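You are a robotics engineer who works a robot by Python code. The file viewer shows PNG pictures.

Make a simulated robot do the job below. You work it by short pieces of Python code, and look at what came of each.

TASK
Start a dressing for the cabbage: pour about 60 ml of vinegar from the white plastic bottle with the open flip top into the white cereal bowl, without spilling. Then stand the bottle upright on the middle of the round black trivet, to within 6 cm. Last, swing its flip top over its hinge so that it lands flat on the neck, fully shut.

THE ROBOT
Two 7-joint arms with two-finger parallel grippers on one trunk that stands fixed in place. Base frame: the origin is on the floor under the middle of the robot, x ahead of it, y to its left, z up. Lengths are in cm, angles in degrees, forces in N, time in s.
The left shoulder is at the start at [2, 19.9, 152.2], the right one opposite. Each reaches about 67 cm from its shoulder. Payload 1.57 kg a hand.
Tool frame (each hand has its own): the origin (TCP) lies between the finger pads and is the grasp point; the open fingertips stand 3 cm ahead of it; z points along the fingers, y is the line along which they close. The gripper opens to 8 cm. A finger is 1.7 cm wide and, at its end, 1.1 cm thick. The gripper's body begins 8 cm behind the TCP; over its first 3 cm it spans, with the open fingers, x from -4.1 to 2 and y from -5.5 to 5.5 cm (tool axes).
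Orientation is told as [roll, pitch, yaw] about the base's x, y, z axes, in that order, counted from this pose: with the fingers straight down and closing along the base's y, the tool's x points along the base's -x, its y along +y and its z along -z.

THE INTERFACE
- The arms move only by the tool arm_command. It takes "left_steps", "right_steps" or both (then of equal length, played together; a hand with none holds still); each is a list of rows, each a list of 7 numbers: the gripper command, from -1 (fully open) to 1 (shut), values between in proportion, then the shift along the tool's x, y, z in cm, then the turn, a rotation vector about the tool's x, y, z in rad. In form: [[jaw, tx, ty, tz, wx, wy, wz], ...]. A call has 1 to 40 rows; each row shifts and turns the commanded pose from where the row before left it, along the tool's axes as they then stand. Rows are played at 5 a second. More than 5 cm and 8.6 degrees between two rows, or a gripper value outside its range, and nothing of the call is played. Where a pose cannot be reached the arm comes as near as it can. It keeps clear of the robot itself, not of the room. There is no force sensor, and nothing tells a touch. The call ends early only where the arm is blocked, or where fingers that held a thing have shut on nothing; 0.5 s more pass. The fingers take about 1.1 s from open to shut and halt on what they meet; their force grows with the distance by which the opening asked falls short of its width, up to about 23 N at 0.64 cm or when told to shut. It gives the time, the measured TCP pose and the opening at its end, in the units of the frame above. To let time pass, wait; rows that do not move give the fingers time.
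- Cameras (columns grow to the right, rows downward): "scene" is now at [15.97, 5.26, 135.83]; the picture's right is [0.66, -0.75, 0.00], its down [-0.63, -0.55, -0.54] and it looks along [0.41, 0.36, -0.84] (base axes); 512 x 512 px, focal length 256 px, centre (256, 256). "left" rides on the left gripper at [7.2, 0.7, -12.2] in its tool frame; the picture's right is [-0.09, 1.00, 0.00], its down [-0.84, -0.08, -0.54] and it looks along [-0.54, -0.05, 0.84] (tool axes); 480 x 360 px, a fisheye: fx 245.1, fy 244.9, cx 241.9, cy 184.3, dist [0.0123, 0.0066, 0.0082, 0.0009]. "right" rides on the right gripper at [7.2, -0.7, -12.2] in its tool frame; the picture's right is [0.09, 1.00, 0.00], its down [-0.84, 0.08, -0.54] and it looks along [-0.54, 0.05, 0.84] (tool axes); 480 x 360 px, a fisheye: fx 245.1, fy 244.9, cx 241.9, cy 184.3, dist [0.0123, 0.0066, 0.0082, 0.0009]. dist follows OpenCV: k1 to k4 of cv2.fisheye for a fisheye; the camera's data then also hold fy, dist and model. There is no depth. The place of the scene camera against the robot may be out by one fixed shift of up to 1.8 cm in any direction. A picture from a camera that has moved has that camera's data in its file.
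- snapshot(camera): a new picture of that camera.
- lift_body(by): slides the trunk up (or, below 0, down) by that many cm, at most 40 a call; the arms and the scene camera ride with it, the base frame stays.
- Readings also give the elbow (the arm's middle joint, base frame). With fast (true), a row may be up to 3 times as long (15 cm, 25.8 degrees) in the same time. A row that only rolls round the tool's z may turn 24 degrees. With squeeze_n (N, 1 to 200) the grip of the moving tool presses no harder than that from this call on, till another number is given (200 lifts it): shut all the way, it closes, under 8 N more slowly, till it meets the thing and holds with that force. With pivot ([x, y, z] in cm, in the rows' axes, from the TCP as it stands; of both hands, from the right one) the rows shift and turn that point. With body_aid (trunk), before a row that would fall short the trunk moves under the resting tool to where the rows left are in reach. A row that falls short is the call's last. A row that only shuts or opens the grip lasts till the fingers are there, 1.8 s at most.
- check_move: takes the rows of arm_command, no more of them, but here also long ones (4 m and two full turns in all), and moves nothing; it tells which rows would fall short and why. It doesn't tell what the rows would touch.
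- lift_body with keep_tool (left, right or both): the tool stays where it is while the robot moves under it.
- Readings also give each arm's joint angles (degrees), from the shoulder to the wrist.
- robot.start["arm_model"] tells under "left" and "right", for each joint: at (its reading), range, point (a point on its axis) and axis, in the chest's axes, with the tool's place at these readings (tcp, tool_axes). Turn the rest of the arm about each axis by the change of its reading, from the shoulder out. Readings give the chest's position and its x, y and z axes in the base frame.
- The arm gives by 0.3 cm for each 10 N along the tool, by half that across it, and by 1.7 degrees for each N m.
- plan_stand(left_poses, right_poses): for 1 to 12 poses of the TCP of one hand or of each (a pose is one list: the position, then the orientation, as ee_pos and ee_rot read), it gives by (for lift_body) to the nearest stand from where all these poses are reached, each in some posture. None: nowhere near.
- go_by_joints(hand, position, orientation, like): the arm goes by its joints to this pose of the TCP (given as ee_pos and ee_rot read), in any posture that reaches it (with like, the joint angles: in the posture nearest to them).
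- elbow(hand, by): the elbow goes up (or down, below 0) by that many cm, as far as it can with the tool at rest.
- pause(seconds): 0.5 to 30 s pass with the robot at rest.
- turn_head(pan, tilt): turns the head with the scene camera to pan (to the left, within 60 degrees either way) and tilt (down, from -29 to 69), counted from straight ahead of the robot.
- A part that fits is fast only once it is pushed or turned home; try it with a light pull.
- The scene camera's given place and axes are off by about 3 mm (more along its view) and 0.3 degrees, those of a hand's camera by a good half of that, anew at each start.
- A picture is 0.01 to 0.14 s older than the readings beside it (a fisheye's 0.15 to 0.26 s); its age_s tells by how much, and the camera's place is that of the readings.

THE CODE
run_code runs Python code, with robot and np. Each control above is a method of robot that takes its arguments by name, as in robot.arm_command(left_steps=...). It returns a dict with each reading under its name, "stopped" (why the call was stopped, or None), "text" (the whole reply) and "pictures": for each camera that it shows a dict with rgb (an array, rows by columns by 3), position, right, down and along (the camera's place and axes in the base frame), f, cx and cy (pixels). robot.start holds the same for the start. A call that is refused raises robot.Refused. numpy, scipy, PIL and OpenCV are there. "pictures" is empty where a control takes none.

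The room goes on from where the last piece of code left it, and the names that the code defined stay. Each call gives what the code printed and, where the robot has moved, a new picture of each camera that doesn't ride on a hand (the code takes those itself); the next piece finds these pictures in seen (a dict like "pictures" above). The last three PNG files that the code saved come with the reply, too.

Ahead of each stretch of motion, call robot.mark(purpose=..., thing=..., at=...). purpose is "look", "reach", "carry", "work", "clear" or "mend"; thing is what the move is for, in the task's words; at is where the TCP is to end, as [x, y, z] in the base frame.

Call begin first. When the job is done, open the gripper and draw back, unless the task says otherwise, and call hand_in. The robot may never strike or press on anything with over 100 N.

Request:
begin()

```text
The code runs in /workdir/runs/start0.
time_s: 0.0
left_ee_pos: [24.69, 30.5, 130.88]
left_ee_rot: [-0.1, 0.0, 0.1]
left_grip_width: 7.99
left_joint angles: [21.1, 73.5, -13.4, 127.2, 82.6, -106.0, 41.2]
left_elbow: [7.04, 42.45, 146.22]
right_ee_pos: [34.7, 3.29, 138.35]
right_ee_rot: [0.0, 0.0, 0.0]
right_grip_width: 7.98
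right_joint angles: [93.4, -2.3, -76.7, 69.8, -91.3, 103.5, -107.6]
right_elbow: [25.96, -16.49, 154.0]
trunk travel left (down, up): [-89.7, 34.3]
chest position: [0.04, 0.05, 152.15]
chest axes: [[1.0, 0.0, 0.0], [0.0, 1.0, 0.0], [0.0, 0.0, 1.0]]
head pan, tilt: [41.4, 57.1]
at 0 s; pictures: scene
```

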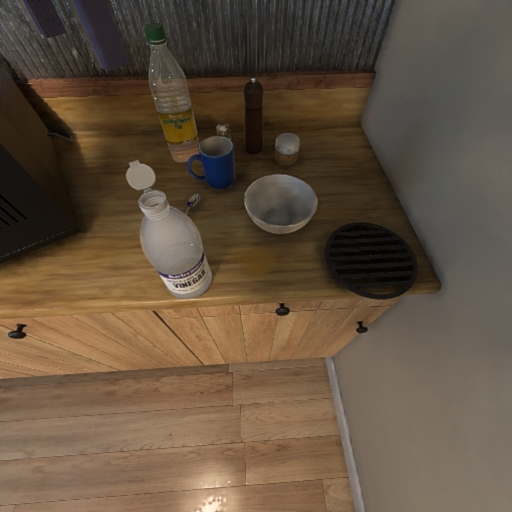

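```python
import json, cv2
from PIL import Image
print({k:v for k,v in robot.start.items() if k not in('pictures','text')})
def snap(cam):
    r=robot.snapshot(camera=cam); return r['pictures'][cam]
S0=snap('scene');L0=snap('left');R0=snap('right')
for p in (S0,L0,R0): print({k:v for k,v in p.items() if k!='rgb'})
def save(p,name,scale=2,box=None):
    im=Image.fromarray(p['rgb'] if isinstance(p,dict) else p)
    if box: im=im.crop(box)
    im=im.resize((int(im.width*scale),int(im.height*scale)),Image.BICUBIC); im.save(name)
save(S0,'s.png',3,(60,0,460,360));save(L0,'l.png');save(R0,'r.png')
```

```text
{'stopped': None, 'time_s': 0.0, 'left_ee_pos': [24.69, 30.5, 130.88], 'left_ee_rot': [-0.1, 0.0, 0.1], 'left_grip_width': 7.99, 'left_joint angles': [21.1, 73.5, -13.4, 127.2, 82.6, -106.0, 41.2], 'left_elbow': [7.04, 42.45, 146.22], 'right_ee_pos': [34.7, 3.29, 138.35], 'right_ee_rot': [0.0, 0.0, 0.0], 'right_grip_width': 7.98, 'right_joint angles': [93.4, -2.3, -76.7, 69.8, -91.3, 103.5, -107.6], 'right_elbow': [25.96, -16.49, 154.0], 'trunk travel left (down, up)': [-89.7, 34.3], 'chest position': [0.04, 0.05, 152.15], 'chest axes': [[1.0, 0.0, 0.0], [0.0, 1.0, 0.0], [0.0, 0.0, 1.0]], 'head pan, tilt': [41.4, 57.1], 'arm_model': {'left': {'at': [21.14, 73.52, -13.39, 127.25, 82.63, -105.95, 41.19], 'range': [[-66.0, 170.0], [-23.0, 147.0], [-147.0, 147.0], [2.0, 144.0], [-164.0, 164.0], [-115.0, 115.0], [-172.0, 172.0]], 'point': [[2.0, 13.78, 0.0], [2.0, 19.89, 0.0], [2.73, 26.78, -1.9], [7.04, 42.66, -5.95], [13.93, 40.08, -4.34], [24.8, 30.58, -0.21], [24.8, 30.58, -5.71]], 'axis': [[0.0, -1.0, 0.0], [0.9327, 0.0, 0.3607], [-0.1024, -0.9589, 0.2647], [0.1204, -0.276, -0.9536], [-0.7241, 0.6327, -0.2746], [-0.6581, -0.753, 0.0003], [0.0004, 0.0, 1.0]], 'slides': [False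, False, False, False, False, False, False], 'tcp': [24.79, 30.58, -21.21], 'tool_axes': [[-1.0, -0.0006, 0.0004], [-0.0006, 1.0, 0.0], [-0.0004, 0.0, -1.0]]}, 'right': {'at': [93.41, -2.32, -76.73, 69.79, -91.34, 103.49, -107.64], 'range': [[-66.0, 170.0], [-23.0, 147.0], [-147.0, 147.0], [2.0, 144.0], [-164.0, 164.0], [-115.0, 115.0], [-172.0, 172.0]], 'point': [[2.0, -13.78, 0.0], [2.0, -19.89, 0.0], [9.16, -19.6, 0.43], [25.72, -16.38, 2.01], [30.3, -10.61, 3.6], [34.73, 3.3, 7.11], [34.73, 3.3, 1.61]], 'axis': [[0.0, -1.0, 0.0], [0.0594, 0.0, -0.9982], [0.9974, 0.0404, 0.0594], [-0.0486, -0.2294, 0.9721], [0.295, 0.9266, 0.2334], [-0.9529, 0.3034, -0.0001], [0.0001, 0.0, -1.0]], 'slides': [False, False, False, False, False, False, False], 'tcp': [34.74, 3.3, -13.89], 'tool_axes': [[-1.0, 0.0003, -0.0001], [0.0003, 1.0, 0.0], [0.0001, 0.0, -1.0]]}}}
{'position': array([ 15.97,   5.26, 135.83]), 'right': array([ 0.6608, -0.7506,  0.    ]), 'down': array([-0.6301, -0.5547, -0.5434]), 'along': array([ 0.4079,  0.3591, -0.8395]), 'f': 256.5, 'cx': 256.0, 'cy': 256.0, 'age_s': 0.047}
{'position': array([ 17.53,  31.32, 143.31]), 'right': array([ 9.100e-02,  9.958e-01, -1.000e-04]), 'down': array([ 0.8373, -0.0765,  0.5414]), 'along': array([ 0.5391, -0.0494, -0.8408]), 'f': 245.1, 'cx': 241.9, 'cy': 184.3, 'fy': 244.9, 'dist': array([0.0123, 0.0066, 0.0082, 0.0009]), 'model': 'fisheye', 'age_s': 0.181}
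{'position': array([ 27.51,   2.63, 150.52]), 'right': array([-9.080e-02,  9.959e-01,  5.000e-04]), 'down': array([0.8373, 0.076 , 0.5415]), 'along': array([ 0.5392,  0.0496, -0.8407]), 'f': 245.1, 'cx': 241.9, 'cy': 184.3, 'fy': 244.9, 'dist': array([0.0123, 0.0066, 0.0082, 0.0009]), 'model': 'fisheye', 'age_s': 0.203}
at 0 s; pictures: s.png, l.png, r.png
```

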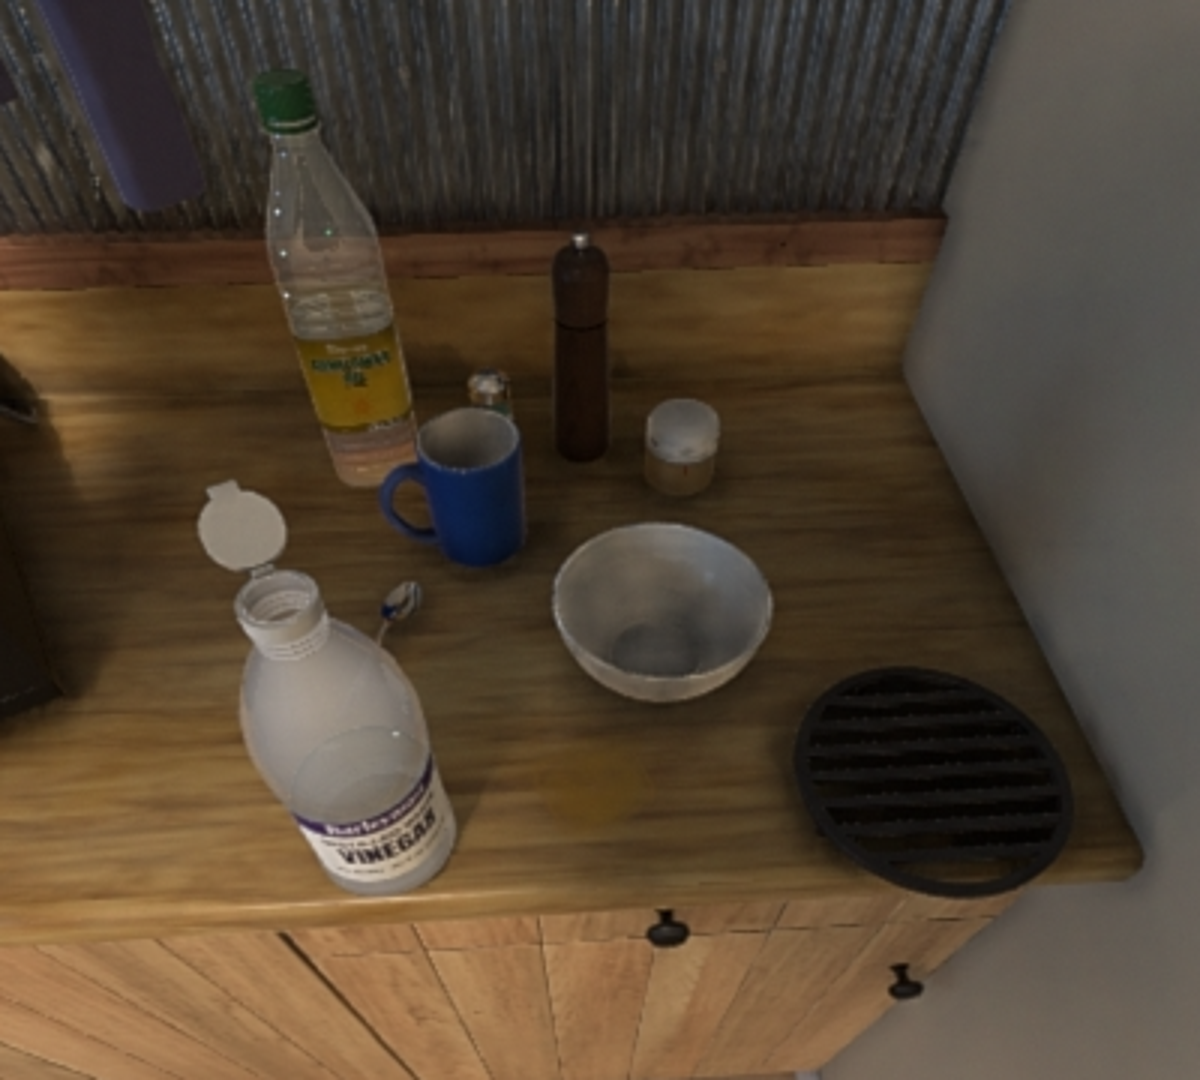

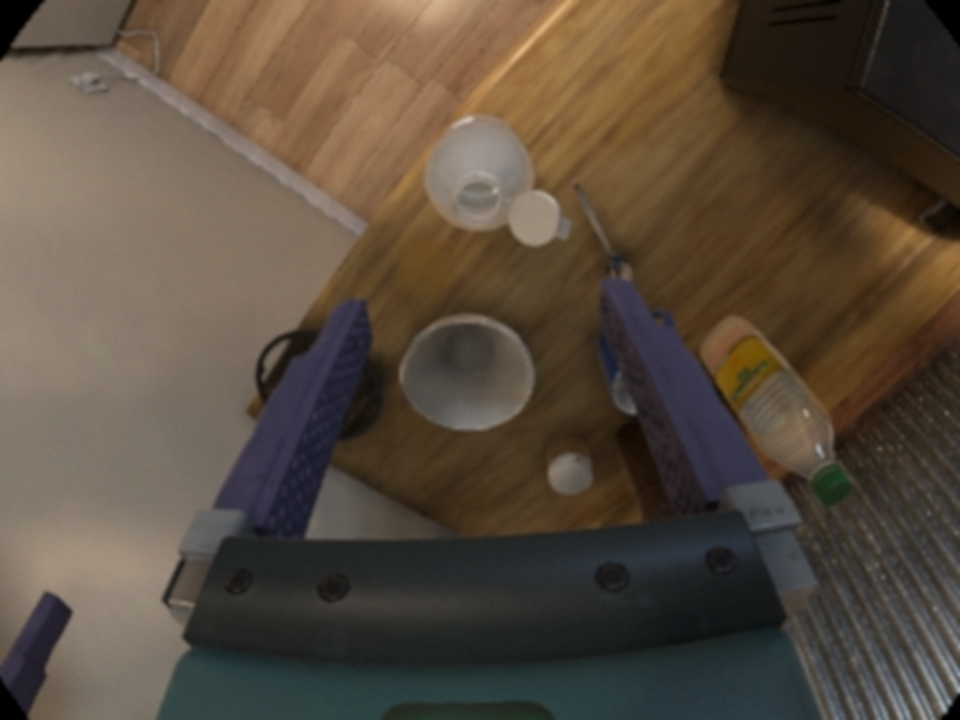

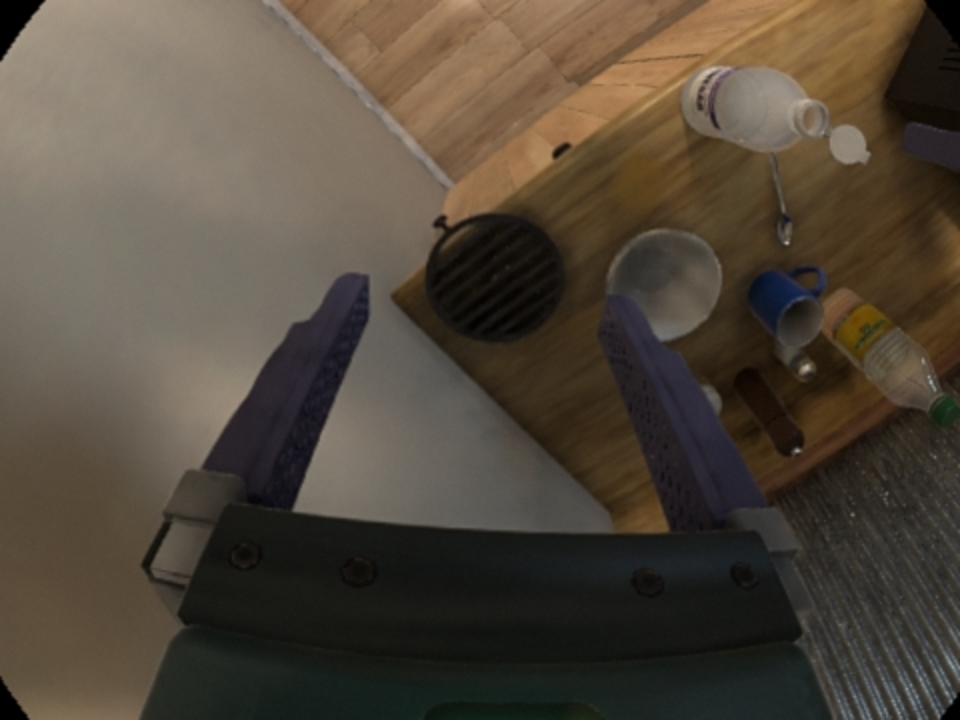

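```python
from PIL import ImageDraw
def zoom(p,name,box,scale,step=10,gamma=0.8):
    rgb=p['rgb'] if isinstance(p,dict) else p
    rgb=(255*(rgb/255.)**gamma).astype(np.uint8)
    im=Image.fromarray(rgb).crop(box)
    im=im.resize((int(im.width*scale),int(im.height*scale)),Image.BICUBIC)
    d=ImageDraw.Draw(im)
    for x in range(-(-box[0]//step)*step,box[2],step):
        X=(x-box[0])*scale
        d.line([(X,0),(X,8)],fill='yellow'); d.text((X+2,8),str(x),fill='yellow')
        for y in range(-(-box[1]//step)*step,box[3],step):
            Y=(y-box[1])*scale; d.ellipse([X-1,Y-1,X+1,Y+1],fill='cyan')
    for y in range(-(-box[1]//step)*step,box[3],step):
        Y=(y-box[1])*scale
        d.line([(0,Y),(8,Y)],fill='yellow'); d.text((10,Y-4),str(y),fill='yellow')
    if name: im.save(name)
    return im
zoom(S0,'s.png',(110,150,230,310),7);zoom(L0,'l.png',(195,45,305,135),9);zoom(R0,'r.png',(330,15,450,100),9)
```

```text
at 0 s; pictures: s.png, l.png, r.png
```

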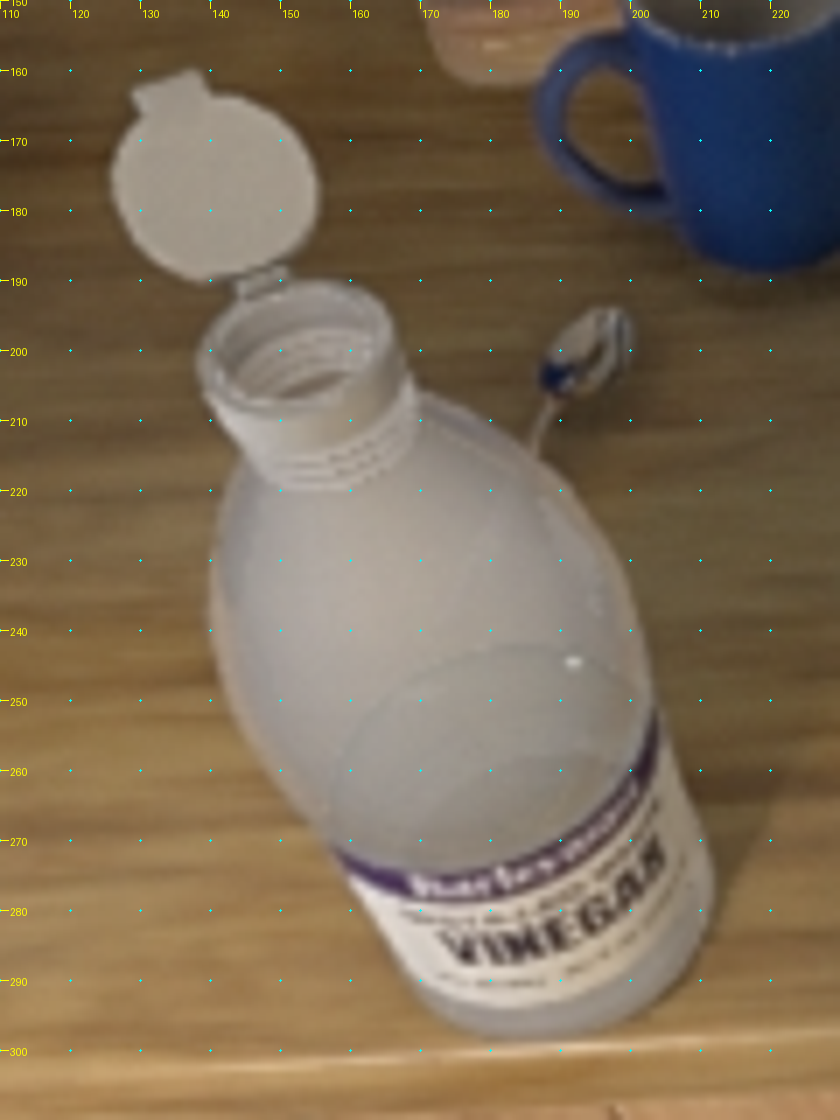

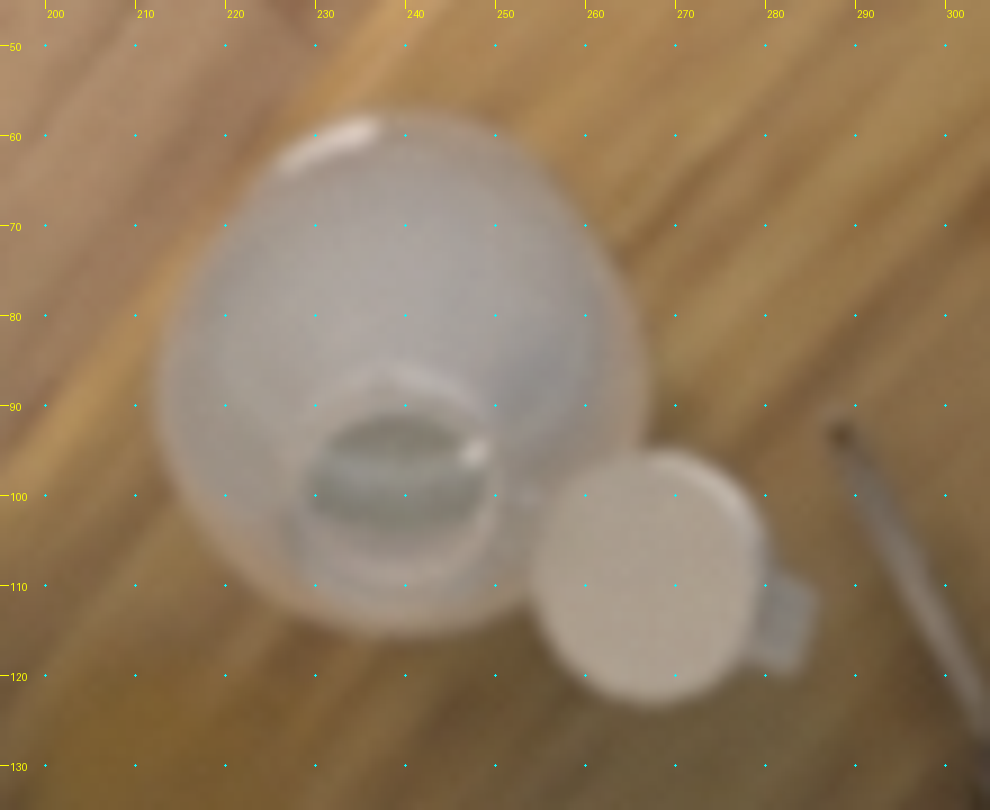

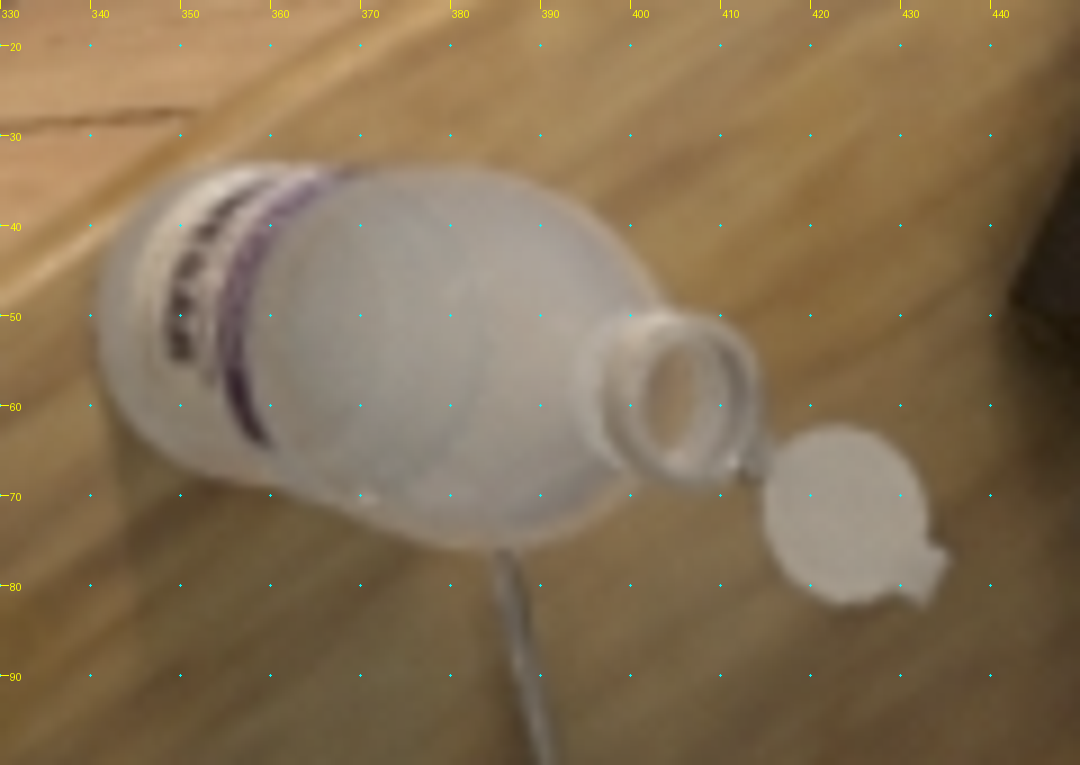

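```python
from scipy.optimize import least_squares
from scipy.spatial.transform import Rotation as Rot
def camR(p): return np.array([p['right'],p['down'],p['along']],float)
def ray(p,u,v):
    x=(u-p['cx'])/p['f']; y=(v-p['cy'])/p.get('fy',p['f'])
    if p.get('model')=='fisheye':
        td=np.hypot(x,y); k=p['dist']; t=td
        for i in range(20):
            t=td/(1+k[0]*t**2+k[1]*t**4+k[2]*t**6+k[3]*t**8)
        d=np.array([np.sin(t)*x/td,np.sin(t)*y/td,np.cos(t)])
    else: d=np.array([x,y,1.])
    d=camR(p).T@d; return d/np.linalg.norm(d)
def proj(p,X):
    X=np.atleast_2d(X); c=(X-p['position'])@camR(p).T
    if p.get('model')=='fisheye':
        r=np.hypot(c[:,0],c[:,1])+1e-12; t=np.arctan2(r,c[:,2]);k=p['dist']
        td=t*(1+k[0]*t**2+k[1]*t**4+k[2]*t**6+k[3]*t**8)
        return np.c_[p['cx']+p['f']*td*c[:,0]/r,p['cy']+p['fy']*td*c[:,1]/r]
    return np.c_[p['cx']+p['f']*c[:,0]/c[:,2],p['cy']+p['f']*c[:,1]/c[:,2]]
def tri(obs):
    A=np.zeros((3,3));b=np.zeros(3)
    for p,(u,v) in obs:
        d=ray(p,u,v);M=np.eye(3)-np.outer(d,d);A+=M;b+=M@p['position']
    X=np.linalg.solve(A,b)
    return X,[np.round(proj(p,X)[0]-np.array(uv),1) for p,uv in obs]
def onz(p,u,v,z):
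    d=ray(p,u,v);return p['position']+d*(z-p['position'][2])/d[2]
np.set_printoptions(precision=2,suppress=True)
pts={'mouth':[(152.3,199.6),(239,100),(405.8,59.4)],'lid':[(140.7,176.6),(267,109),(424,72.2)],'tab':[(133.5,161.3),(284.5,115.5),(434.3,79.5)],
'bowl':[(281,200),(234,186.5),(332.5,142)],'greencap':[(154,29),(416.5,243),(473,206)],'pepper':[(253.6,80),None,(398,226)],'corner':[(441,287),(124,204),(196,147)],'jar':[(287.5,141.5),(285,237),None]}
for k,v in pts.items():
    obs=[(p,uv) for p,uv in zip((S0,L0,R0),v) if uv]
    print(k,*tri(obs))
    if len(obs)==3: print('   LR',*tri(obs[1:]))
zoom(S0,'s.png',(230,160,450,310),5);zoom(L0,'l.png',(115,140,285,230),6);zoom(R0,'r.png',(190,90,380,185),6)
```

```text
mouth [ 24.66  30.17 112.72] [array([-0.5,  2.2]), array([-1. ,  0.8]), array([1.3, 1.1])]
   LR [ 24.6   30.26 112.24] [array([-0.3, -0.6]), array([0.1, 0.5])]
lid [ 25.77  33.58 113.91] [array([-1.1,  0.9]), array([-0.6,  0.4]), array([0.2, 0.8])]
   LR [ 25.7   33.64 113.78] [array([-0.2, -0.4]), array([0.1, 0.3])]
tab [ 26.43  35.56 114.84] [array([-1.4,  0.8]), array([-0.8,  0.2]), array([0.1, 1.1])]
   LR [ 26.35  35.63 114.73] [array([-0.4, -0.8]), array([0.2, 0.6])]
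bowl [47.41 26.61 97.89] [array([-1.7,  1.9]), array([-0.9,  1.3]), array([0.5, 1. ])]
   LR [47.47 26.77 97.2 ] [array([-0.1, -0.2]), array([0.1, 0.2])]
greencap [ 49.4   60.37 118.41] [array([-0.9,  1.9]), array([-0.8,  1.2]), array([0.4, 0.5])]
   LR [ 49.57  60.86 117.99] [array([-0.1, -0.1]), array([0.1, 0.1])]
pepper [ 63.36  47.72 109.32] [array([-0.1, -0.1]), array([-0.1, -0. ])]
corner [55.11 -6.94 91.15] [array([-2.1,  2.3]), array([-0.8,  1.3]), array([0.8, 0.8])]
   LR [55.46 -7.33 89.97] [array([-0. , -0.1]), array([0. , 0.1])]
jar [65.4  38.52 97.12] [array([-0.9,  1.1]), array([-0.2,  1.2])]
at 0 s; pictures: s.png, l.png, r.png
```

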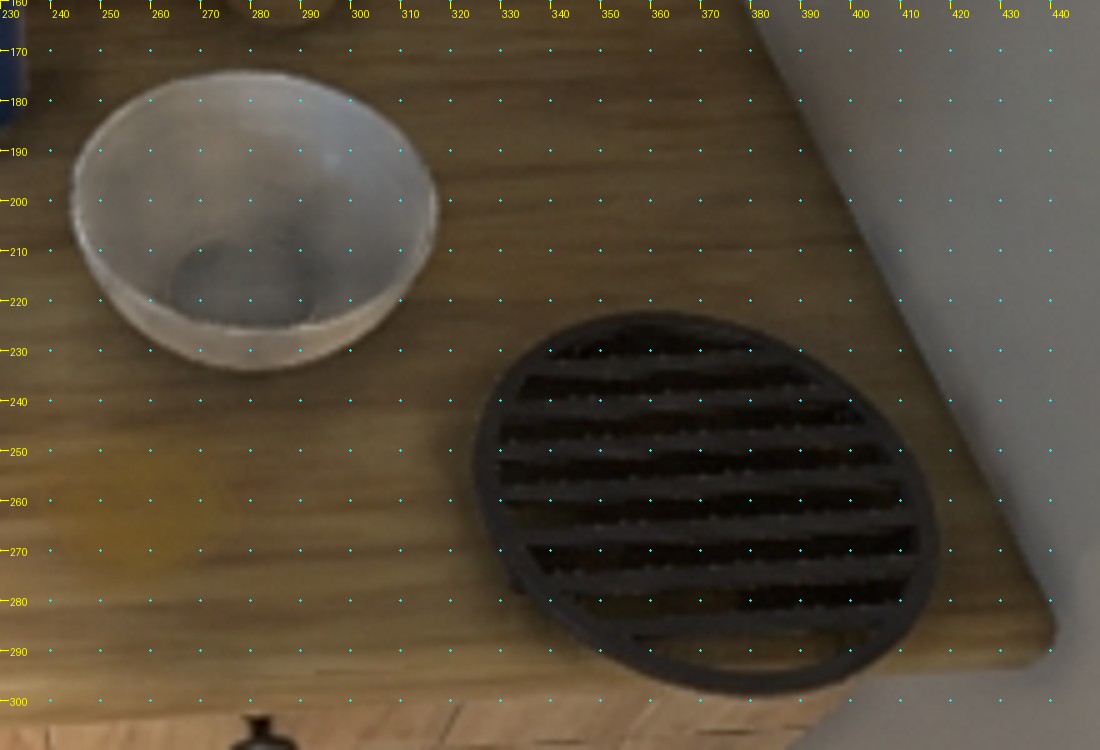

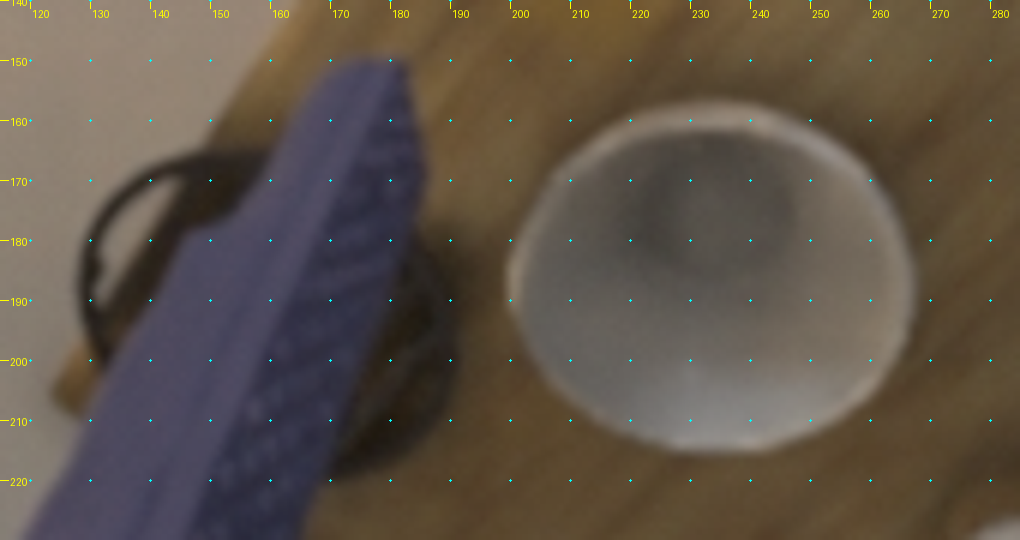

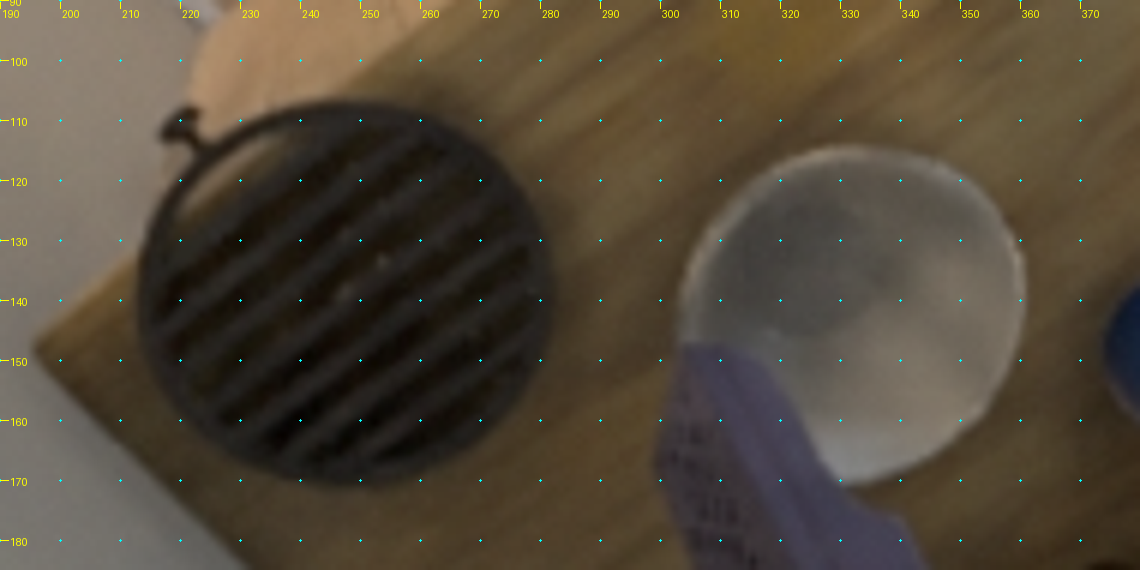

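```python
circ={'bowl':{'S':[(244.3,200),(279,174),(317.5,201),(280,225.8),(255,181),(305,181.5),(257,219.5),(305,219)],'L':[(199.5,187),(233,215),(267.3,188),(234,160.3),(209,206.5),(257,207)],'R':[(361,138),(333,114.3),(331,170.3),(353,159),(352,121)]},
'trivet':{'S':[(324.8,252),(360,222),(417.5,268),(381,298),(335,230.5),(395,233),(408,290)],'R':[(213,140),(247,106.8),(282,138),(248,171),(271,114.5),(271,162),(222,161)],'L':[(128,187),(153,165),(191,195),(169,219.5)]},
'mouth':{'S':[(138.2,201.5),(155,190),(166.3,198),(150,209.3),(143,193.6),(162,205)],'L':[(239,111),(251,100)],'R':[(414.7,60),(405,50),(407,69),(397,58.5)]}}
def shifted(p,s):
    q=dict(p);q['position']=p['position']+s;return q
def circres(p,c,r,uvs):
    out=[]
    for u,v in uvs:
        X=onz(p,u,v,c[2]); out.append((np.hypot(*(X-c)[:2])-r)/np.linalg.norm(X-p['position'])*250)
    return out
def f(x):
    cams={'S':shifted(S0,x[:3]),'L':L0,'R':R0};res=[]
    for i,(k,v) in enumerate(circ.items()):
        c=x[3+4*i:6+4*i];r=x[6+4*i]
        for n,uvs in v.items(): res+=circres(cams[n],c,r,uvs)
    for k in ('lid','tab','greencap','corner'):
        obs=[(p,uv) for p,uv in zip(cams.values(),pts[k]) if uv]
        X,_=tri(obs)
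        for p,uv in obs: res+=list(proj(p,X)[0]-uv)
    return res
s=least_squares(f,[0,0,0,47,26,97,7,50,5,92,9,24.6,30.2,112,1.6])
print(s.x[:3],s.x[3:].reshape(-1,4),np.std(s.fun))
SH=s.x[:3];S0c=shifted(S0,SH)
for k,v in pts.items():
    obs=[(p,uv) for p,uv in zip((S0c,L0,R0),v) if uv]
    print(k,*tri(obs))
print(tri([(S0c,(194,200.5)),(R0,(392.5,116)),(L0,(311,137))]))
print(tri([(S0c,(257.5,260.5)),(R0,(318.5,90)),(L0,(215,133))]))
```

```text
[-0.38 -0.14 -0.32] [[ 47.54  26.6   98.26   7.38]
 [ 51.24   6.3   92.73   8.86]
 [ 24.47  30.1  112.6    1.7 ]] 0.5601263287444105
mouth [ 24.58  30.25 112.36] [array([0.5, 0.3]), array([-0.4, -0.6]), array([0.5, 0.5])]
lid [ 25.7   33.7  113.54] [array([-0.1, -0.9]), array([ 0., -1.]), array([-0.5,  0.2])]
tab [ 26.37  35.7  114.47] [array([-0.4, -0.9]), array([-0.2, -1.3]), array([-0.5,  0.5])]
bowl [47.5  26.68 97.41] [array([-1.1,  0.7]), array([-0.5,  0.5]), array([-0. ,  0.6])]
greencap [ 49.53  60.74 118.09] [array([-0.3,  0.5]), array([-0.3,  0.2]), array([0.1, 0.2])]
pepper [ 64.25  48.78 108.3 ] [array([-0.3, -0.2]), array([-0.3, -0. ])]
corner [55.29 -7.15 90.58] [array([-1.3,  1.2]), array([-0.5,  0.7]), array([0.3, 0.5])]
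jar [65.64 38.64 96.58] [array([-0.3,  0.4]), array([-0.1,  0.4])]
(array([39.04, 45.36, 91.73]), [array([-0. , -0.7]), array([-0.5, -0.2]), array([ 0.2, -0.4])])
(array([36.72, 23.16, 90.4 ]), [array([0.6, 1.3]), array([1.6, 1.4]), array([-0.9, -0.7])])
at 0 s; pictures: none, as the robot has not moved
```

```python
B=np.array([24.5,30.15])
def sil(p,u,v,B=B):
    d=ray(p,u,v);o=p['position'];t=((B-o[:2])@d[:2])/(d[:2]@d[:2]);X=o+t*d
    return np.hypot(*(X[:2]-B)),X[2]
for uv in [(165,285),(158,272),(150,261),(144,251),(140.5,241),(140,232),(142,222),(211,271),(207,261),(204,251),(201.5,239),(198,230),(192,221),(185,214),(176,208)]:
    print('S',uv,np.round(sil(S0c,*uv),2))
for uv in [(358,33),(368,33.3),(378,33.2),(388,35.3),(396,40.5),(356,68.5),(366,71),(376,75),(386,76),(394,73)]:
    print('R',uv,np.round(sil(R0,*uv),2))
def circle(c,r,n=60,a=(1,0,0),b=(0,1,0)):
    t=np.linspace(0,2*np.pi,n);return np.array(c)+r*(np.outer(np.cos(t),a)+np.outer(np.sin(t),b))
def overlay(p,name,box,scale,curves,**kw):
    im=zoom(p,None,box,scale,**kw);d=ImageDraw.Draw(im)
    for c,col in curves:
        uv=(proj(p,c)-np.array(box[:2]))*scale
        d.line([tuple(x) for x in uv],fill=col)
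    im.save(name)
def fitc(obs,x0):
    def f(x): 
        r=[]
        for p,uvs in obs: r+=circres(p,np.r_[B,x[0]],x[1],uvs)
        return r
    s=least_squares(f,x0);return s.x,np.round(s.fun,1)
print('liquid',fitc([(S0c,[(157,264),(160,255.5),(170,246),(182,242.2),(195,245),(200,250)]),(R0,[(383,52),(381,62),(376,68),(380,41)])],[99,3.8]))
print('labeltop',fitc([(S0c,[(159,271),(172,274.6),(185,271.5),(196,264),(203.5,252)]),(R0,[(358,50),(360,41),(367,34.5),(360,63)])],[99,3.8]))
print('labelbot',fitc([(S0c,[(170,290),(182,294),(195,291),(205,283)]),(R0,[(344.5,50),(348,39)])],[93,3.8]))
print('bottom',fitc([(S0c,[(173,295),(187,298.7),(200,295),(209,286),(212,277)]),(R0,[(340.8,52),(343,42),(345,63)])],[91,3.8]))
```

```text
S (165, 285) [ 4.3  94.21]
S (158, 272) [ 4.09 98.66]
S (150, 261) [  4.18 102.21]
S (144, 251) [  4.12 104.87]
S (140.5, 241) [  3.79 106.97]
S (140, 232) [  3.23 108.47]
S (142, 222) [  2.38 109.85]
S (211, 271) [ 4.38 91.99]
S (207, 261) [ 4.21 95.73]
S (204, 251) [ 4.21 98.99]
S (201.5, 239) [  4.39 102.39]
S (198, 230) [  4.27 104.72]
S (192, 221) [  3.82 106.92]
S (185, 214) [  3.2  108.58]
S (176, 208) [  2.33 110.05]
R (358, 33) [ 4.36 93.22]
R (368, 33.3) [ 4.28 98.3 ]
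R (378, 33.2) [  4.33 102.73]
R (388, 35.3) [  3.97 106.46]
R (396, 40.5) [  3.09 109.05]
R (356, 68.5) [ 4.41 93.84]
R (366, 71) [ 4.27 99.06]
R (376, 75) [  4.43 103.79]
R (386, 76) [  3.97 107.46]
R (394, 73) [  2.96 109.68]
liquid (array([98.23,  3.86]), array([ 0.6,  0.1, -0. ,  0.1, -0.2, -0.6, -0.7, -0.2,  0.5,  0.4]))
labeltop (array([101.26,   4.36]), array([-0.5,  0.4,  0.1, -0. ,  0.6, -0.8,  0.3,  0.2, -0.5]))
labelbot (array([93.94,  4.25]), array([ 0. ,  0.2,  0. , -0. , -0.4,  0. ]))
bottom (array([92.05,  4.41]), array([-0.4, -0.2,  0.3,  0.2,  0.3, -0.2, -0.7,  0.5]))
at 0 s; pictures: none, as the robot has not moved
```

```python
def avg(cam,n=8):
    ps=[snap(cam) for i in range(n)];p=dict(ps[-1]);p['rgb']=np.mean([q['rgb'].astype(float) for q in ps],0).round().astype(np.uint8);p['f64']=np.mean([q['rgb'].astype(float) for q in ps],0);return p
S0=avg('scene');S0c=shifted(S0,SH);R0=avg('right');L0=avg('left')
zoom(S0,'s.png',(120,155,180,230),14,step=5);zoom(R0,'r.png',(90,125,390,275),4);zoom(S0,'l.png',(10,0,140,80),8,gamma=0.6)
for uv in [(441,287),(400,203),(362,125),(240,303),(0,314),(200,130),(80,230),(0,261)]: print(uv,onz(S0c,*uv,91))
for uv in [(327,359),(357,511)]: print('floor',onz(S0c,*uv,0))
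print(robot.snapshot(camera='scene')['text'])
```

```text
(441, 287) [55.33 -7.14 91.  ]
(400, 203) [71.23  8.33 91.  ]
(362, 125) [95.01 31.43 91.  ]
(240, 303) [27.49 19.55 91.  ]
(0, 314) [-2.64 50.58 91.  ]
(200, 130) [60.14 66.96 91.  ]
(80, 230) [16.63 57.91 91.  ]
(0, 261) [ 1.77 62.58 91.  ]
floor [58.86 -4.03  0.  ]
floor [ 19.68 -42.8    0.  ]
taken
at 0 s; pictures: s.png, r.png, l.png
```

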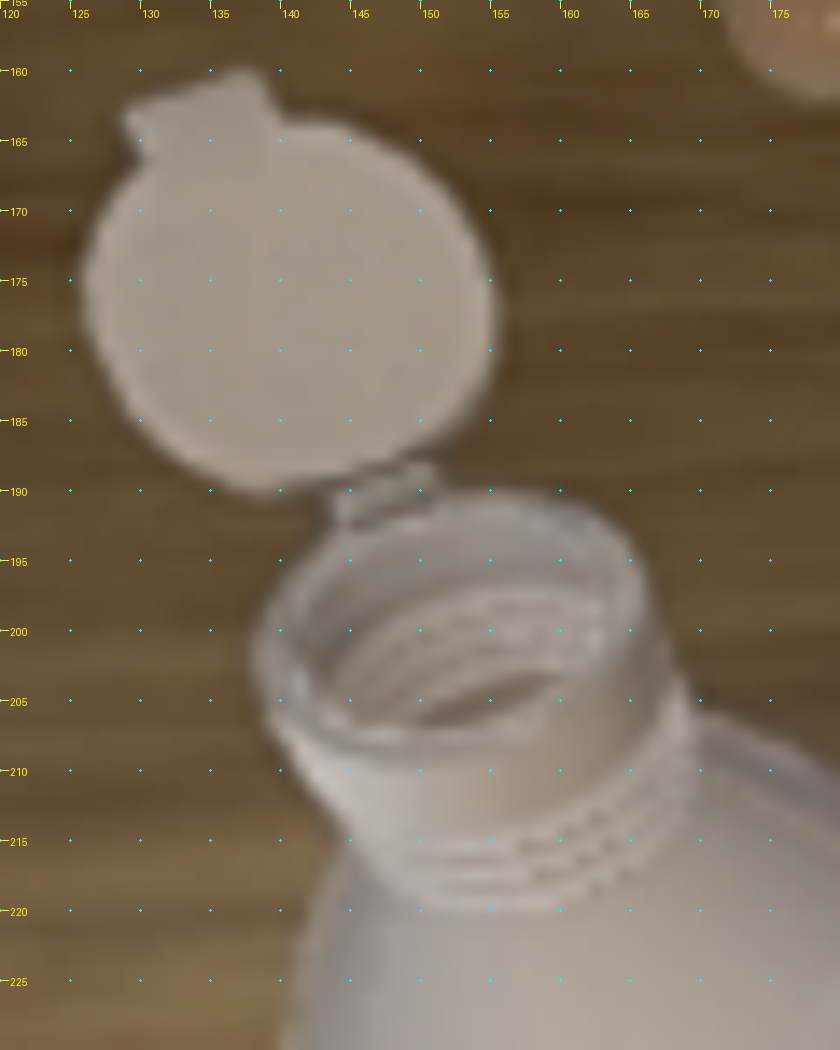

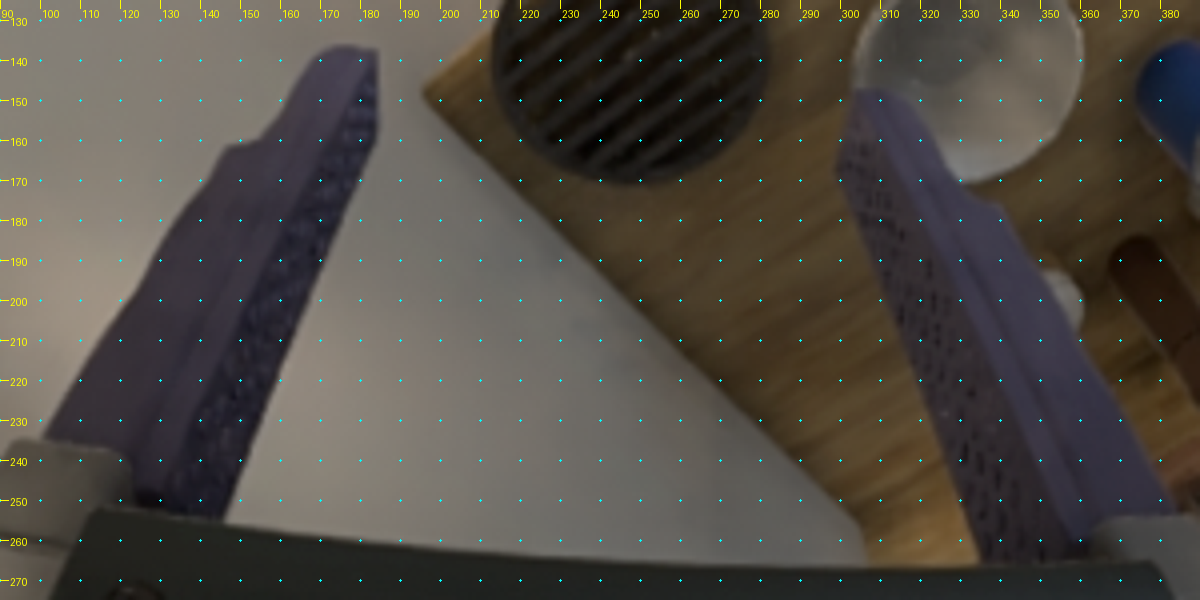

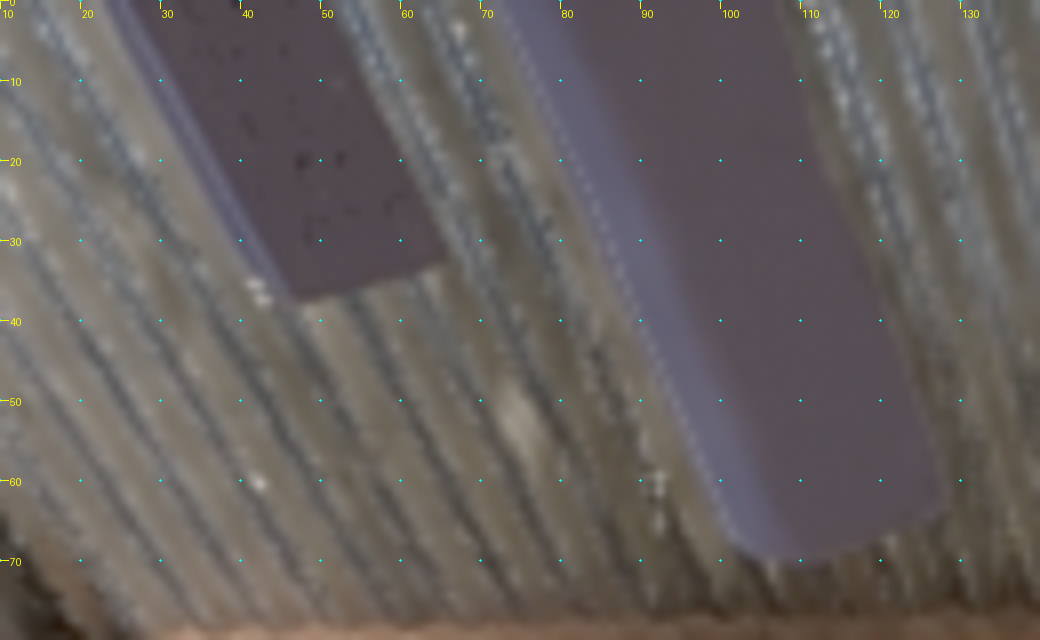

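```python
R0m=np.diag([-1.,1,-1])
def rotm(rpy): return Rot.from_euler('xyz',rpy,degrees=True).as_matrix()@R0m
def rpy(R): return Rot.from_matrix(R@R0m).as_euler('xyz',degrees=True)
st=robot.start
def pose(st,h): return np.array(st[h+'_ee_pos']),rotm(st[h+'_ee_rot'])
pl,Rl=pose(st,'left');pr,Rr=pose(st,'right')
for q in (S0,S0c): print(proj(q,[pl+Rl@[.85,4,3],pl+Rl@[-.85,4,3]]))
print(proj(R0,[pr+Rr@np.array(v) for v in ([.85,4,3],[-.85,4,3],[.85,-4,3],[-.85,-4,3])]))
print(proj(L0,[pl+Rl@np.array(v) for v in ([.85,4,3],[-.85,4,3],[.85,-4,3],[-.85,-4,3])]))
def onplane(p,uv,P,n):
    d=ray(p,*uv);return p['position']+d*((P-p['position'])@n)/(d@n)
for uv in [(303.5,147.5),(298.5,167),(335,265),(360,261)]: print(Rr.T@(onplane(R0,uv,pr+Rr@[0,4,0],Rr[:,1])-pr))
for uv in [(314,149),(329,171),(340,176),(360,214),(383,252)]: print('out',Rr.T@(onplane(R0,uv,pr+Rr@[.85,0,0],Rr[:,0])-pr))
print('collar bottom',fitc([(S0c,[(145,213.3),(152,214.5),(160,212),(166,206)])],[111,1.7]))
print('rib bottom',fitc([(S0c,[(147,217.7),(154,220),(162,218.5),(169,211.5)])],[110,1.7]))
print('top',fitc([(S0c,circ['mouth']['S'])],[112,1.7]))
print('inner',fitc([(S0c,[(141,202),(149,207),(158,205),(163.7,198),(155,191.6),(146,194)])],[112,1.4]))
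overlay(S0c,'s.png',(120,155,180,230),14,[(circle([24.5,30.12,z],r),c) for z,r,c in [(112.55,1.7,'red'),(111.3,1.7,'green'),(110.2,1.7,'blue')]],step=5)
AM=st['arm_model']
def fk(h,q,chest):
    m=AM[h];P=np.array(m['point']);A=np.array(m['axis']);dq=np.radians(np.array(q)-m['at'])
    R=np.eye(3);t=np.zeros(3);J=[]
    for i in range(7):
        J.append(R@P[i]+t+chest)
        Ri=Rot.from_rotvec(A[i]/np.linalg.norm(A[i])*dq[i]).as_matrix();ti=P[i]-Ri@P[i]
        t=R@ti+t;R=R@Ri
    return R@m['tcp']+t+chest,R@np.array(m['tool_axes']).T,np.array(J)
print(fk('right',st['right_joint angles'],np.array(st['chest position'])))
```

```text
[[45.28 44.02]
 [65.86 37.95]]
[[46.53 37.15]
 [67.14 31.29]]
[[300.95 147.19]
 [296.19 168.62]
 [183.82 137.4 ]
 [184.28 159.7 ]]
[[296.71 135.58]
 [296.48 157.69]
 [181.22 145.72]
 [186.   166.9 ]]
[1.09 4.   2.42]
[-0.47  4.    2.55]
[-0.46  4.   -6.01]
[ 1.24  4.   -7.23]
out [0.85 4.94 2.94]
out [ 0.85  5.08 -0.11]
out [ 0.85  5.63 -0.59]
out [ 0.85  5.46 -4.07]
out [ 0.85  5.58 -6.49]
collar bottom (array([111.76,   1.69]), array([ 0.5,  0.5, -0.2, -0.9]))
rib bottom (array([110.56,   1.61]), array([ 0.2,  0.1,  0.1, -0.4]))
top (array([112.58,   1.69]), array([-0. , -0.2,  0.2, -0.2,  0.2,  0. ]))
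inner (array([112.6 ,   1.35]), array([ 0. , -0.3, -0. ,  0.4, -0. , -0.1]))
(array([ 34.77,   3.35, 138.27]), array([[-1.,  0., -0.],
       [ 0.,  1.,  0.],
       [ 0.,  0., -1.]]), array([[  2.04, -13.73, 152.15],
       [  2.04, -19.84, 152.15],
       [  9.2 , -19.55, 152.58],
       [ 25.76, -16.34, 154.16],
       [ 30.34, -10.57, 155.75],
       [ 34.78,   3.34, 159.27],
       [ 34.77,   3.34, 153.77]]))
at 0 s; pictures: s.png
```

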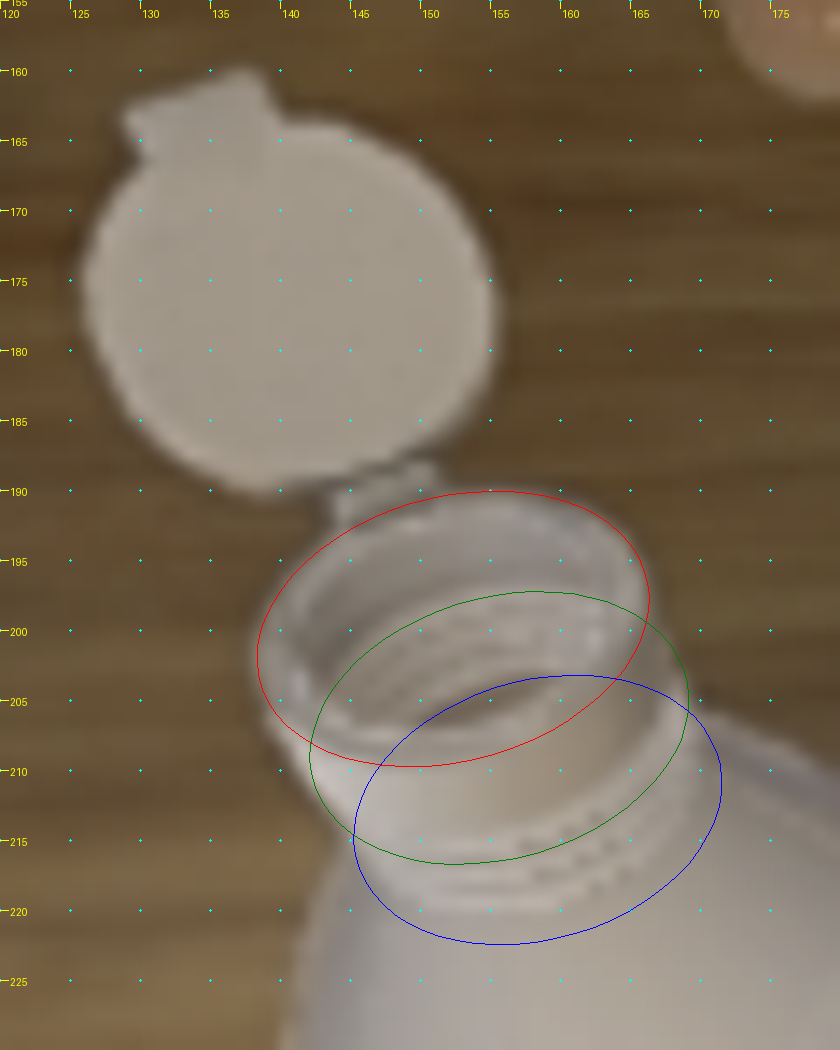

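```python
def Rside(az,tilt=0,up=1,pitch=0):
    a=np.radians(az);z=np.array([np.cos(a),np.sin(a),0]);x=np.array([0,0,1.*up]);R=np.c_[x,np.cross(z,x),z]
    R=Rot.from_rotvec(-z*np.radians(tilt)).as_matrix()@R   # tilt>0: top leans to the left
    left=np.array([-np.sin(a),np.cos(a),0])
    return Rot.from_rotvec(left*np.radians(pitch)).as_matrix()@R
print(Rside(0,80)[:,0])
def ik(h,P,R,chest,q0,w=0.02):
    rg=np.array(AM[h]['range'])
    def f(q):
        p,r,J=fk(h,q,chest);return np.r_[p-P,30*Rot.from_matrix(r@R.T).as_rotvec(),w*np.radians(q-q0)]
    s=least_squares(f,np.clip(q0,rg[:,0]+1,rg[:,1]-1),bounds=(rg[:,0],rg[:,1]));return s.x,np.linalg.norm(s.fun[:6])
def interp(P0,R0_,P1,R1,n):
    rv=Rot.from_matrix(R0_.T@R1).as_rotvec()
    return [(P0+(P1-P0)*t,R0_@Rot.from_rotvec(rv*t).as_matrix()) for t in np.linspace(0,1,n+1)[1:]]
def rows(P,R,path,jaw):
    out=[]
    for i,(p,r) in enumerate(path):
        j=jaw[i] if hasattr(jaw,'__len__') else jaw
        out.append([float(j)]+[float(v) for v in np.r_[R.T@(p-P),Rot.from_matrix(R.T@r).as_rotvec()]]);P,R=p,r
    return out
A=np.array
for up in (1,-1):
    keys=[(A([20,23.5,116]),Rside(58,0,up,10)),(A([24,29.3,111.45]),Rside(58,0,up)),(A([32,22,118]),Rside(20,0,up)),(A([44,20,116]),Rside(-12,30,up)),(A([46.5,25.5,105]),Rside(-12,88,up)),(A([48,14,117]),Rside(0,20,up)),(A([50.2,6.1,113.2]),Rside(15,0,up)),(A([51,6.3,113.2]),Rside(-45,0,up))]
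    print(up,robot.plan_stand(left_poses=[list(map(float,np.r_[p,rpy(r)])) for p,r in keys])['text'])
    chest=A([0.04,0.05,140.15]);q=A(st['left_joint angles']);P,R=pl-[0,0,12],Rl
    for p,r in keys:
        for pp,rr in interp(P,R,p,r,8): q,e=ik('left',pp,rr,chest,q)
        P,R=p,r;print(q.round(0),round(e,2),fk('left',q,chest)[2][3])
```

```text
[0.   0.98 0.17]
solution.py:74: UserWarning: Gimbal lock detected. Setting third angle to zero since it is not possible to uniquely determine all angles.
1 by: None
[  88.  -18. -147.  128.   93. -115.   35.] 2.04 [ 24.25  11.22 137.01]
[  70.   10. -147.   91.   48. -115.   -3.] 9.88 [ 23.6   22.87 129.86]
[ 110.  -18. -147.  138.   63. -115.    9.] 9.91 [ 23.76  11.19 145.71]
[  64.   53. -121.  104.  -59.  -66.  -12.] 0.0 [ 15.96  37.82 132.03]
[  46.   36. -118.   52.  -75.  -65.   80.] 0.0 [ 16.11  32.03 124.81]
[  68.   32. -119.   97.  -35.  -81.  -34.] 0.0 [ 21.52  30.55 130.8 ]
[  58.   -3. -115.   55.  -20.  -86.  -55.] 0.0 [ 21.58  16.36 126.56]
[  72.   17. -145.   53.  -79.  -58.   10.] 0.0 [ 23.61  25.5  131.04]
-1 by: None
[  90.   -5. -144.  107.   76. -115.  172.] 11.97 [ 25.7   16.12 137.93]
[  67.   10. -147.   85.   44. -115.  172.] 10.03 [ 22.98  22.86 128.65]
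[  40.   47. -107.  128.  -55. -115.  106.] 0.0 [ 13.2   35.65 125.73]
[  53.   56. -105.  104.  -63.  -59.  163.] 0.0 [ 13.94  38.43 130.36]
[ 10.   5.  20.  52. -55.  42. 136.] 0.0 [  8.71  22.99 117.23]
[  6.  11. -25.  97. -64. -27.  94.] 0.0 [  6.8   23.28 116.79]
[ 22. -12. -36.  55. -94. -52. 103.] 0.0 [ 12.79  13.28 119.67]
[  65.   29. -117.   68.  -90.  -43.  172.] 2.55 [ 21.55  29.56 129.85]
at 0 s; pictures: scene
```

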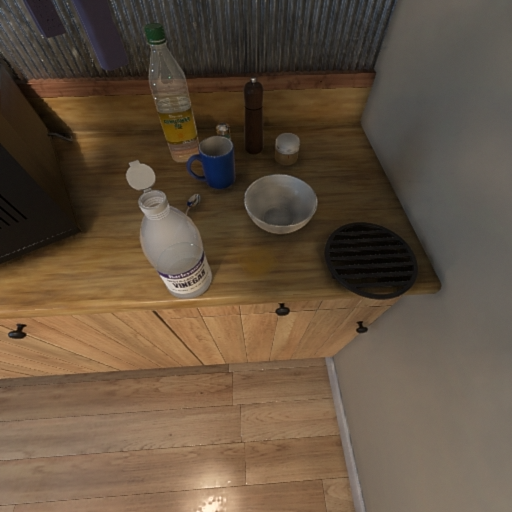

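```python
import warnings;warnings.filterwarnings('ignore')
import time
def ps(h,keys):
    r=robot.plan_stand(**{h+'_poses':[list(map(float,np.r_[p,rpy(r)])) for p,r in keys]});return r.get('by')
def dirv(az): return A([np.cos(np.radians(az)),np.sin(np.radians(az)),0])
N=A([24.5,30.12,111.45])
t0=time.time()
for h in ('left','right'):
    for up in (1,-1):
        print(h,up,'grasp',[(az,ps(h,[(N-0.5*dirv(az),Rside(az,0,up))])) for az in ((-125,-108,-90,-70,-45,-20,0,20,35,45,55,62,72) if h=='left' else (40,50,60,72,80,90))])
print(time.time()-t0)
for up in (1,-1):
    print('right pour R',[(az,ps('right',[(A([46,27,105]),Rside(az,-87,up))])) for az in (20,30,40,50,60,70)])
    print('right pour L',[(az,ps('right',[(A([47,25,105]),Rside(az,87,up))])) for az in (20,30,40,50,60,70)])
print(time.time()-t0)
```

```text
left 1 grasp [(-125, None), (-108, None), (-90, -40.0), (-70, -30.0), (-45, -20.0), (-20, -10.0), (0, -10.0), (20, -10.0), (35, -10.0), (45, -10.0), (55, -10.0), (62, -10.0), (72, -10.0)]
left -1 grasp [(-125, None), (-108, None), (-90, -40.0), (-70, -30.0), (-45, -20.0), (-20, -10.0), (0, -10.0), (20, -10.0), (35, -10.0), (45, -10.0), (55, -10.0), (62, -10.0), (72, -10.0)]
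right 1 grasp [(40, None), (50, None), (60, None), (72, -20.0), (80, -30.0), (90, -30.0)]
right -1 grasp [(40, None), (50, None), (60, None), (72, -20.0), (80, -20.0), (90, -30.0)]
4.656607627868652
right pour R [(20, None), (30, None), (40, None), (50, -50.0), (60, None), (70, None)]
right pour L [(20, None), (30, None), (40, -50.0), (50, -50.0), (60, -50.0), (70, None)]
right pour R [(20, None), (30, None), (40, None), (50, -50.0), (60, None), (70, None)]
right pour L [(20, None), (30, None), (40, -50.0), (50, -50.0), (60, -50.0), (70, None)]
7.592627048492432
at 0 s; pictures: scene
```

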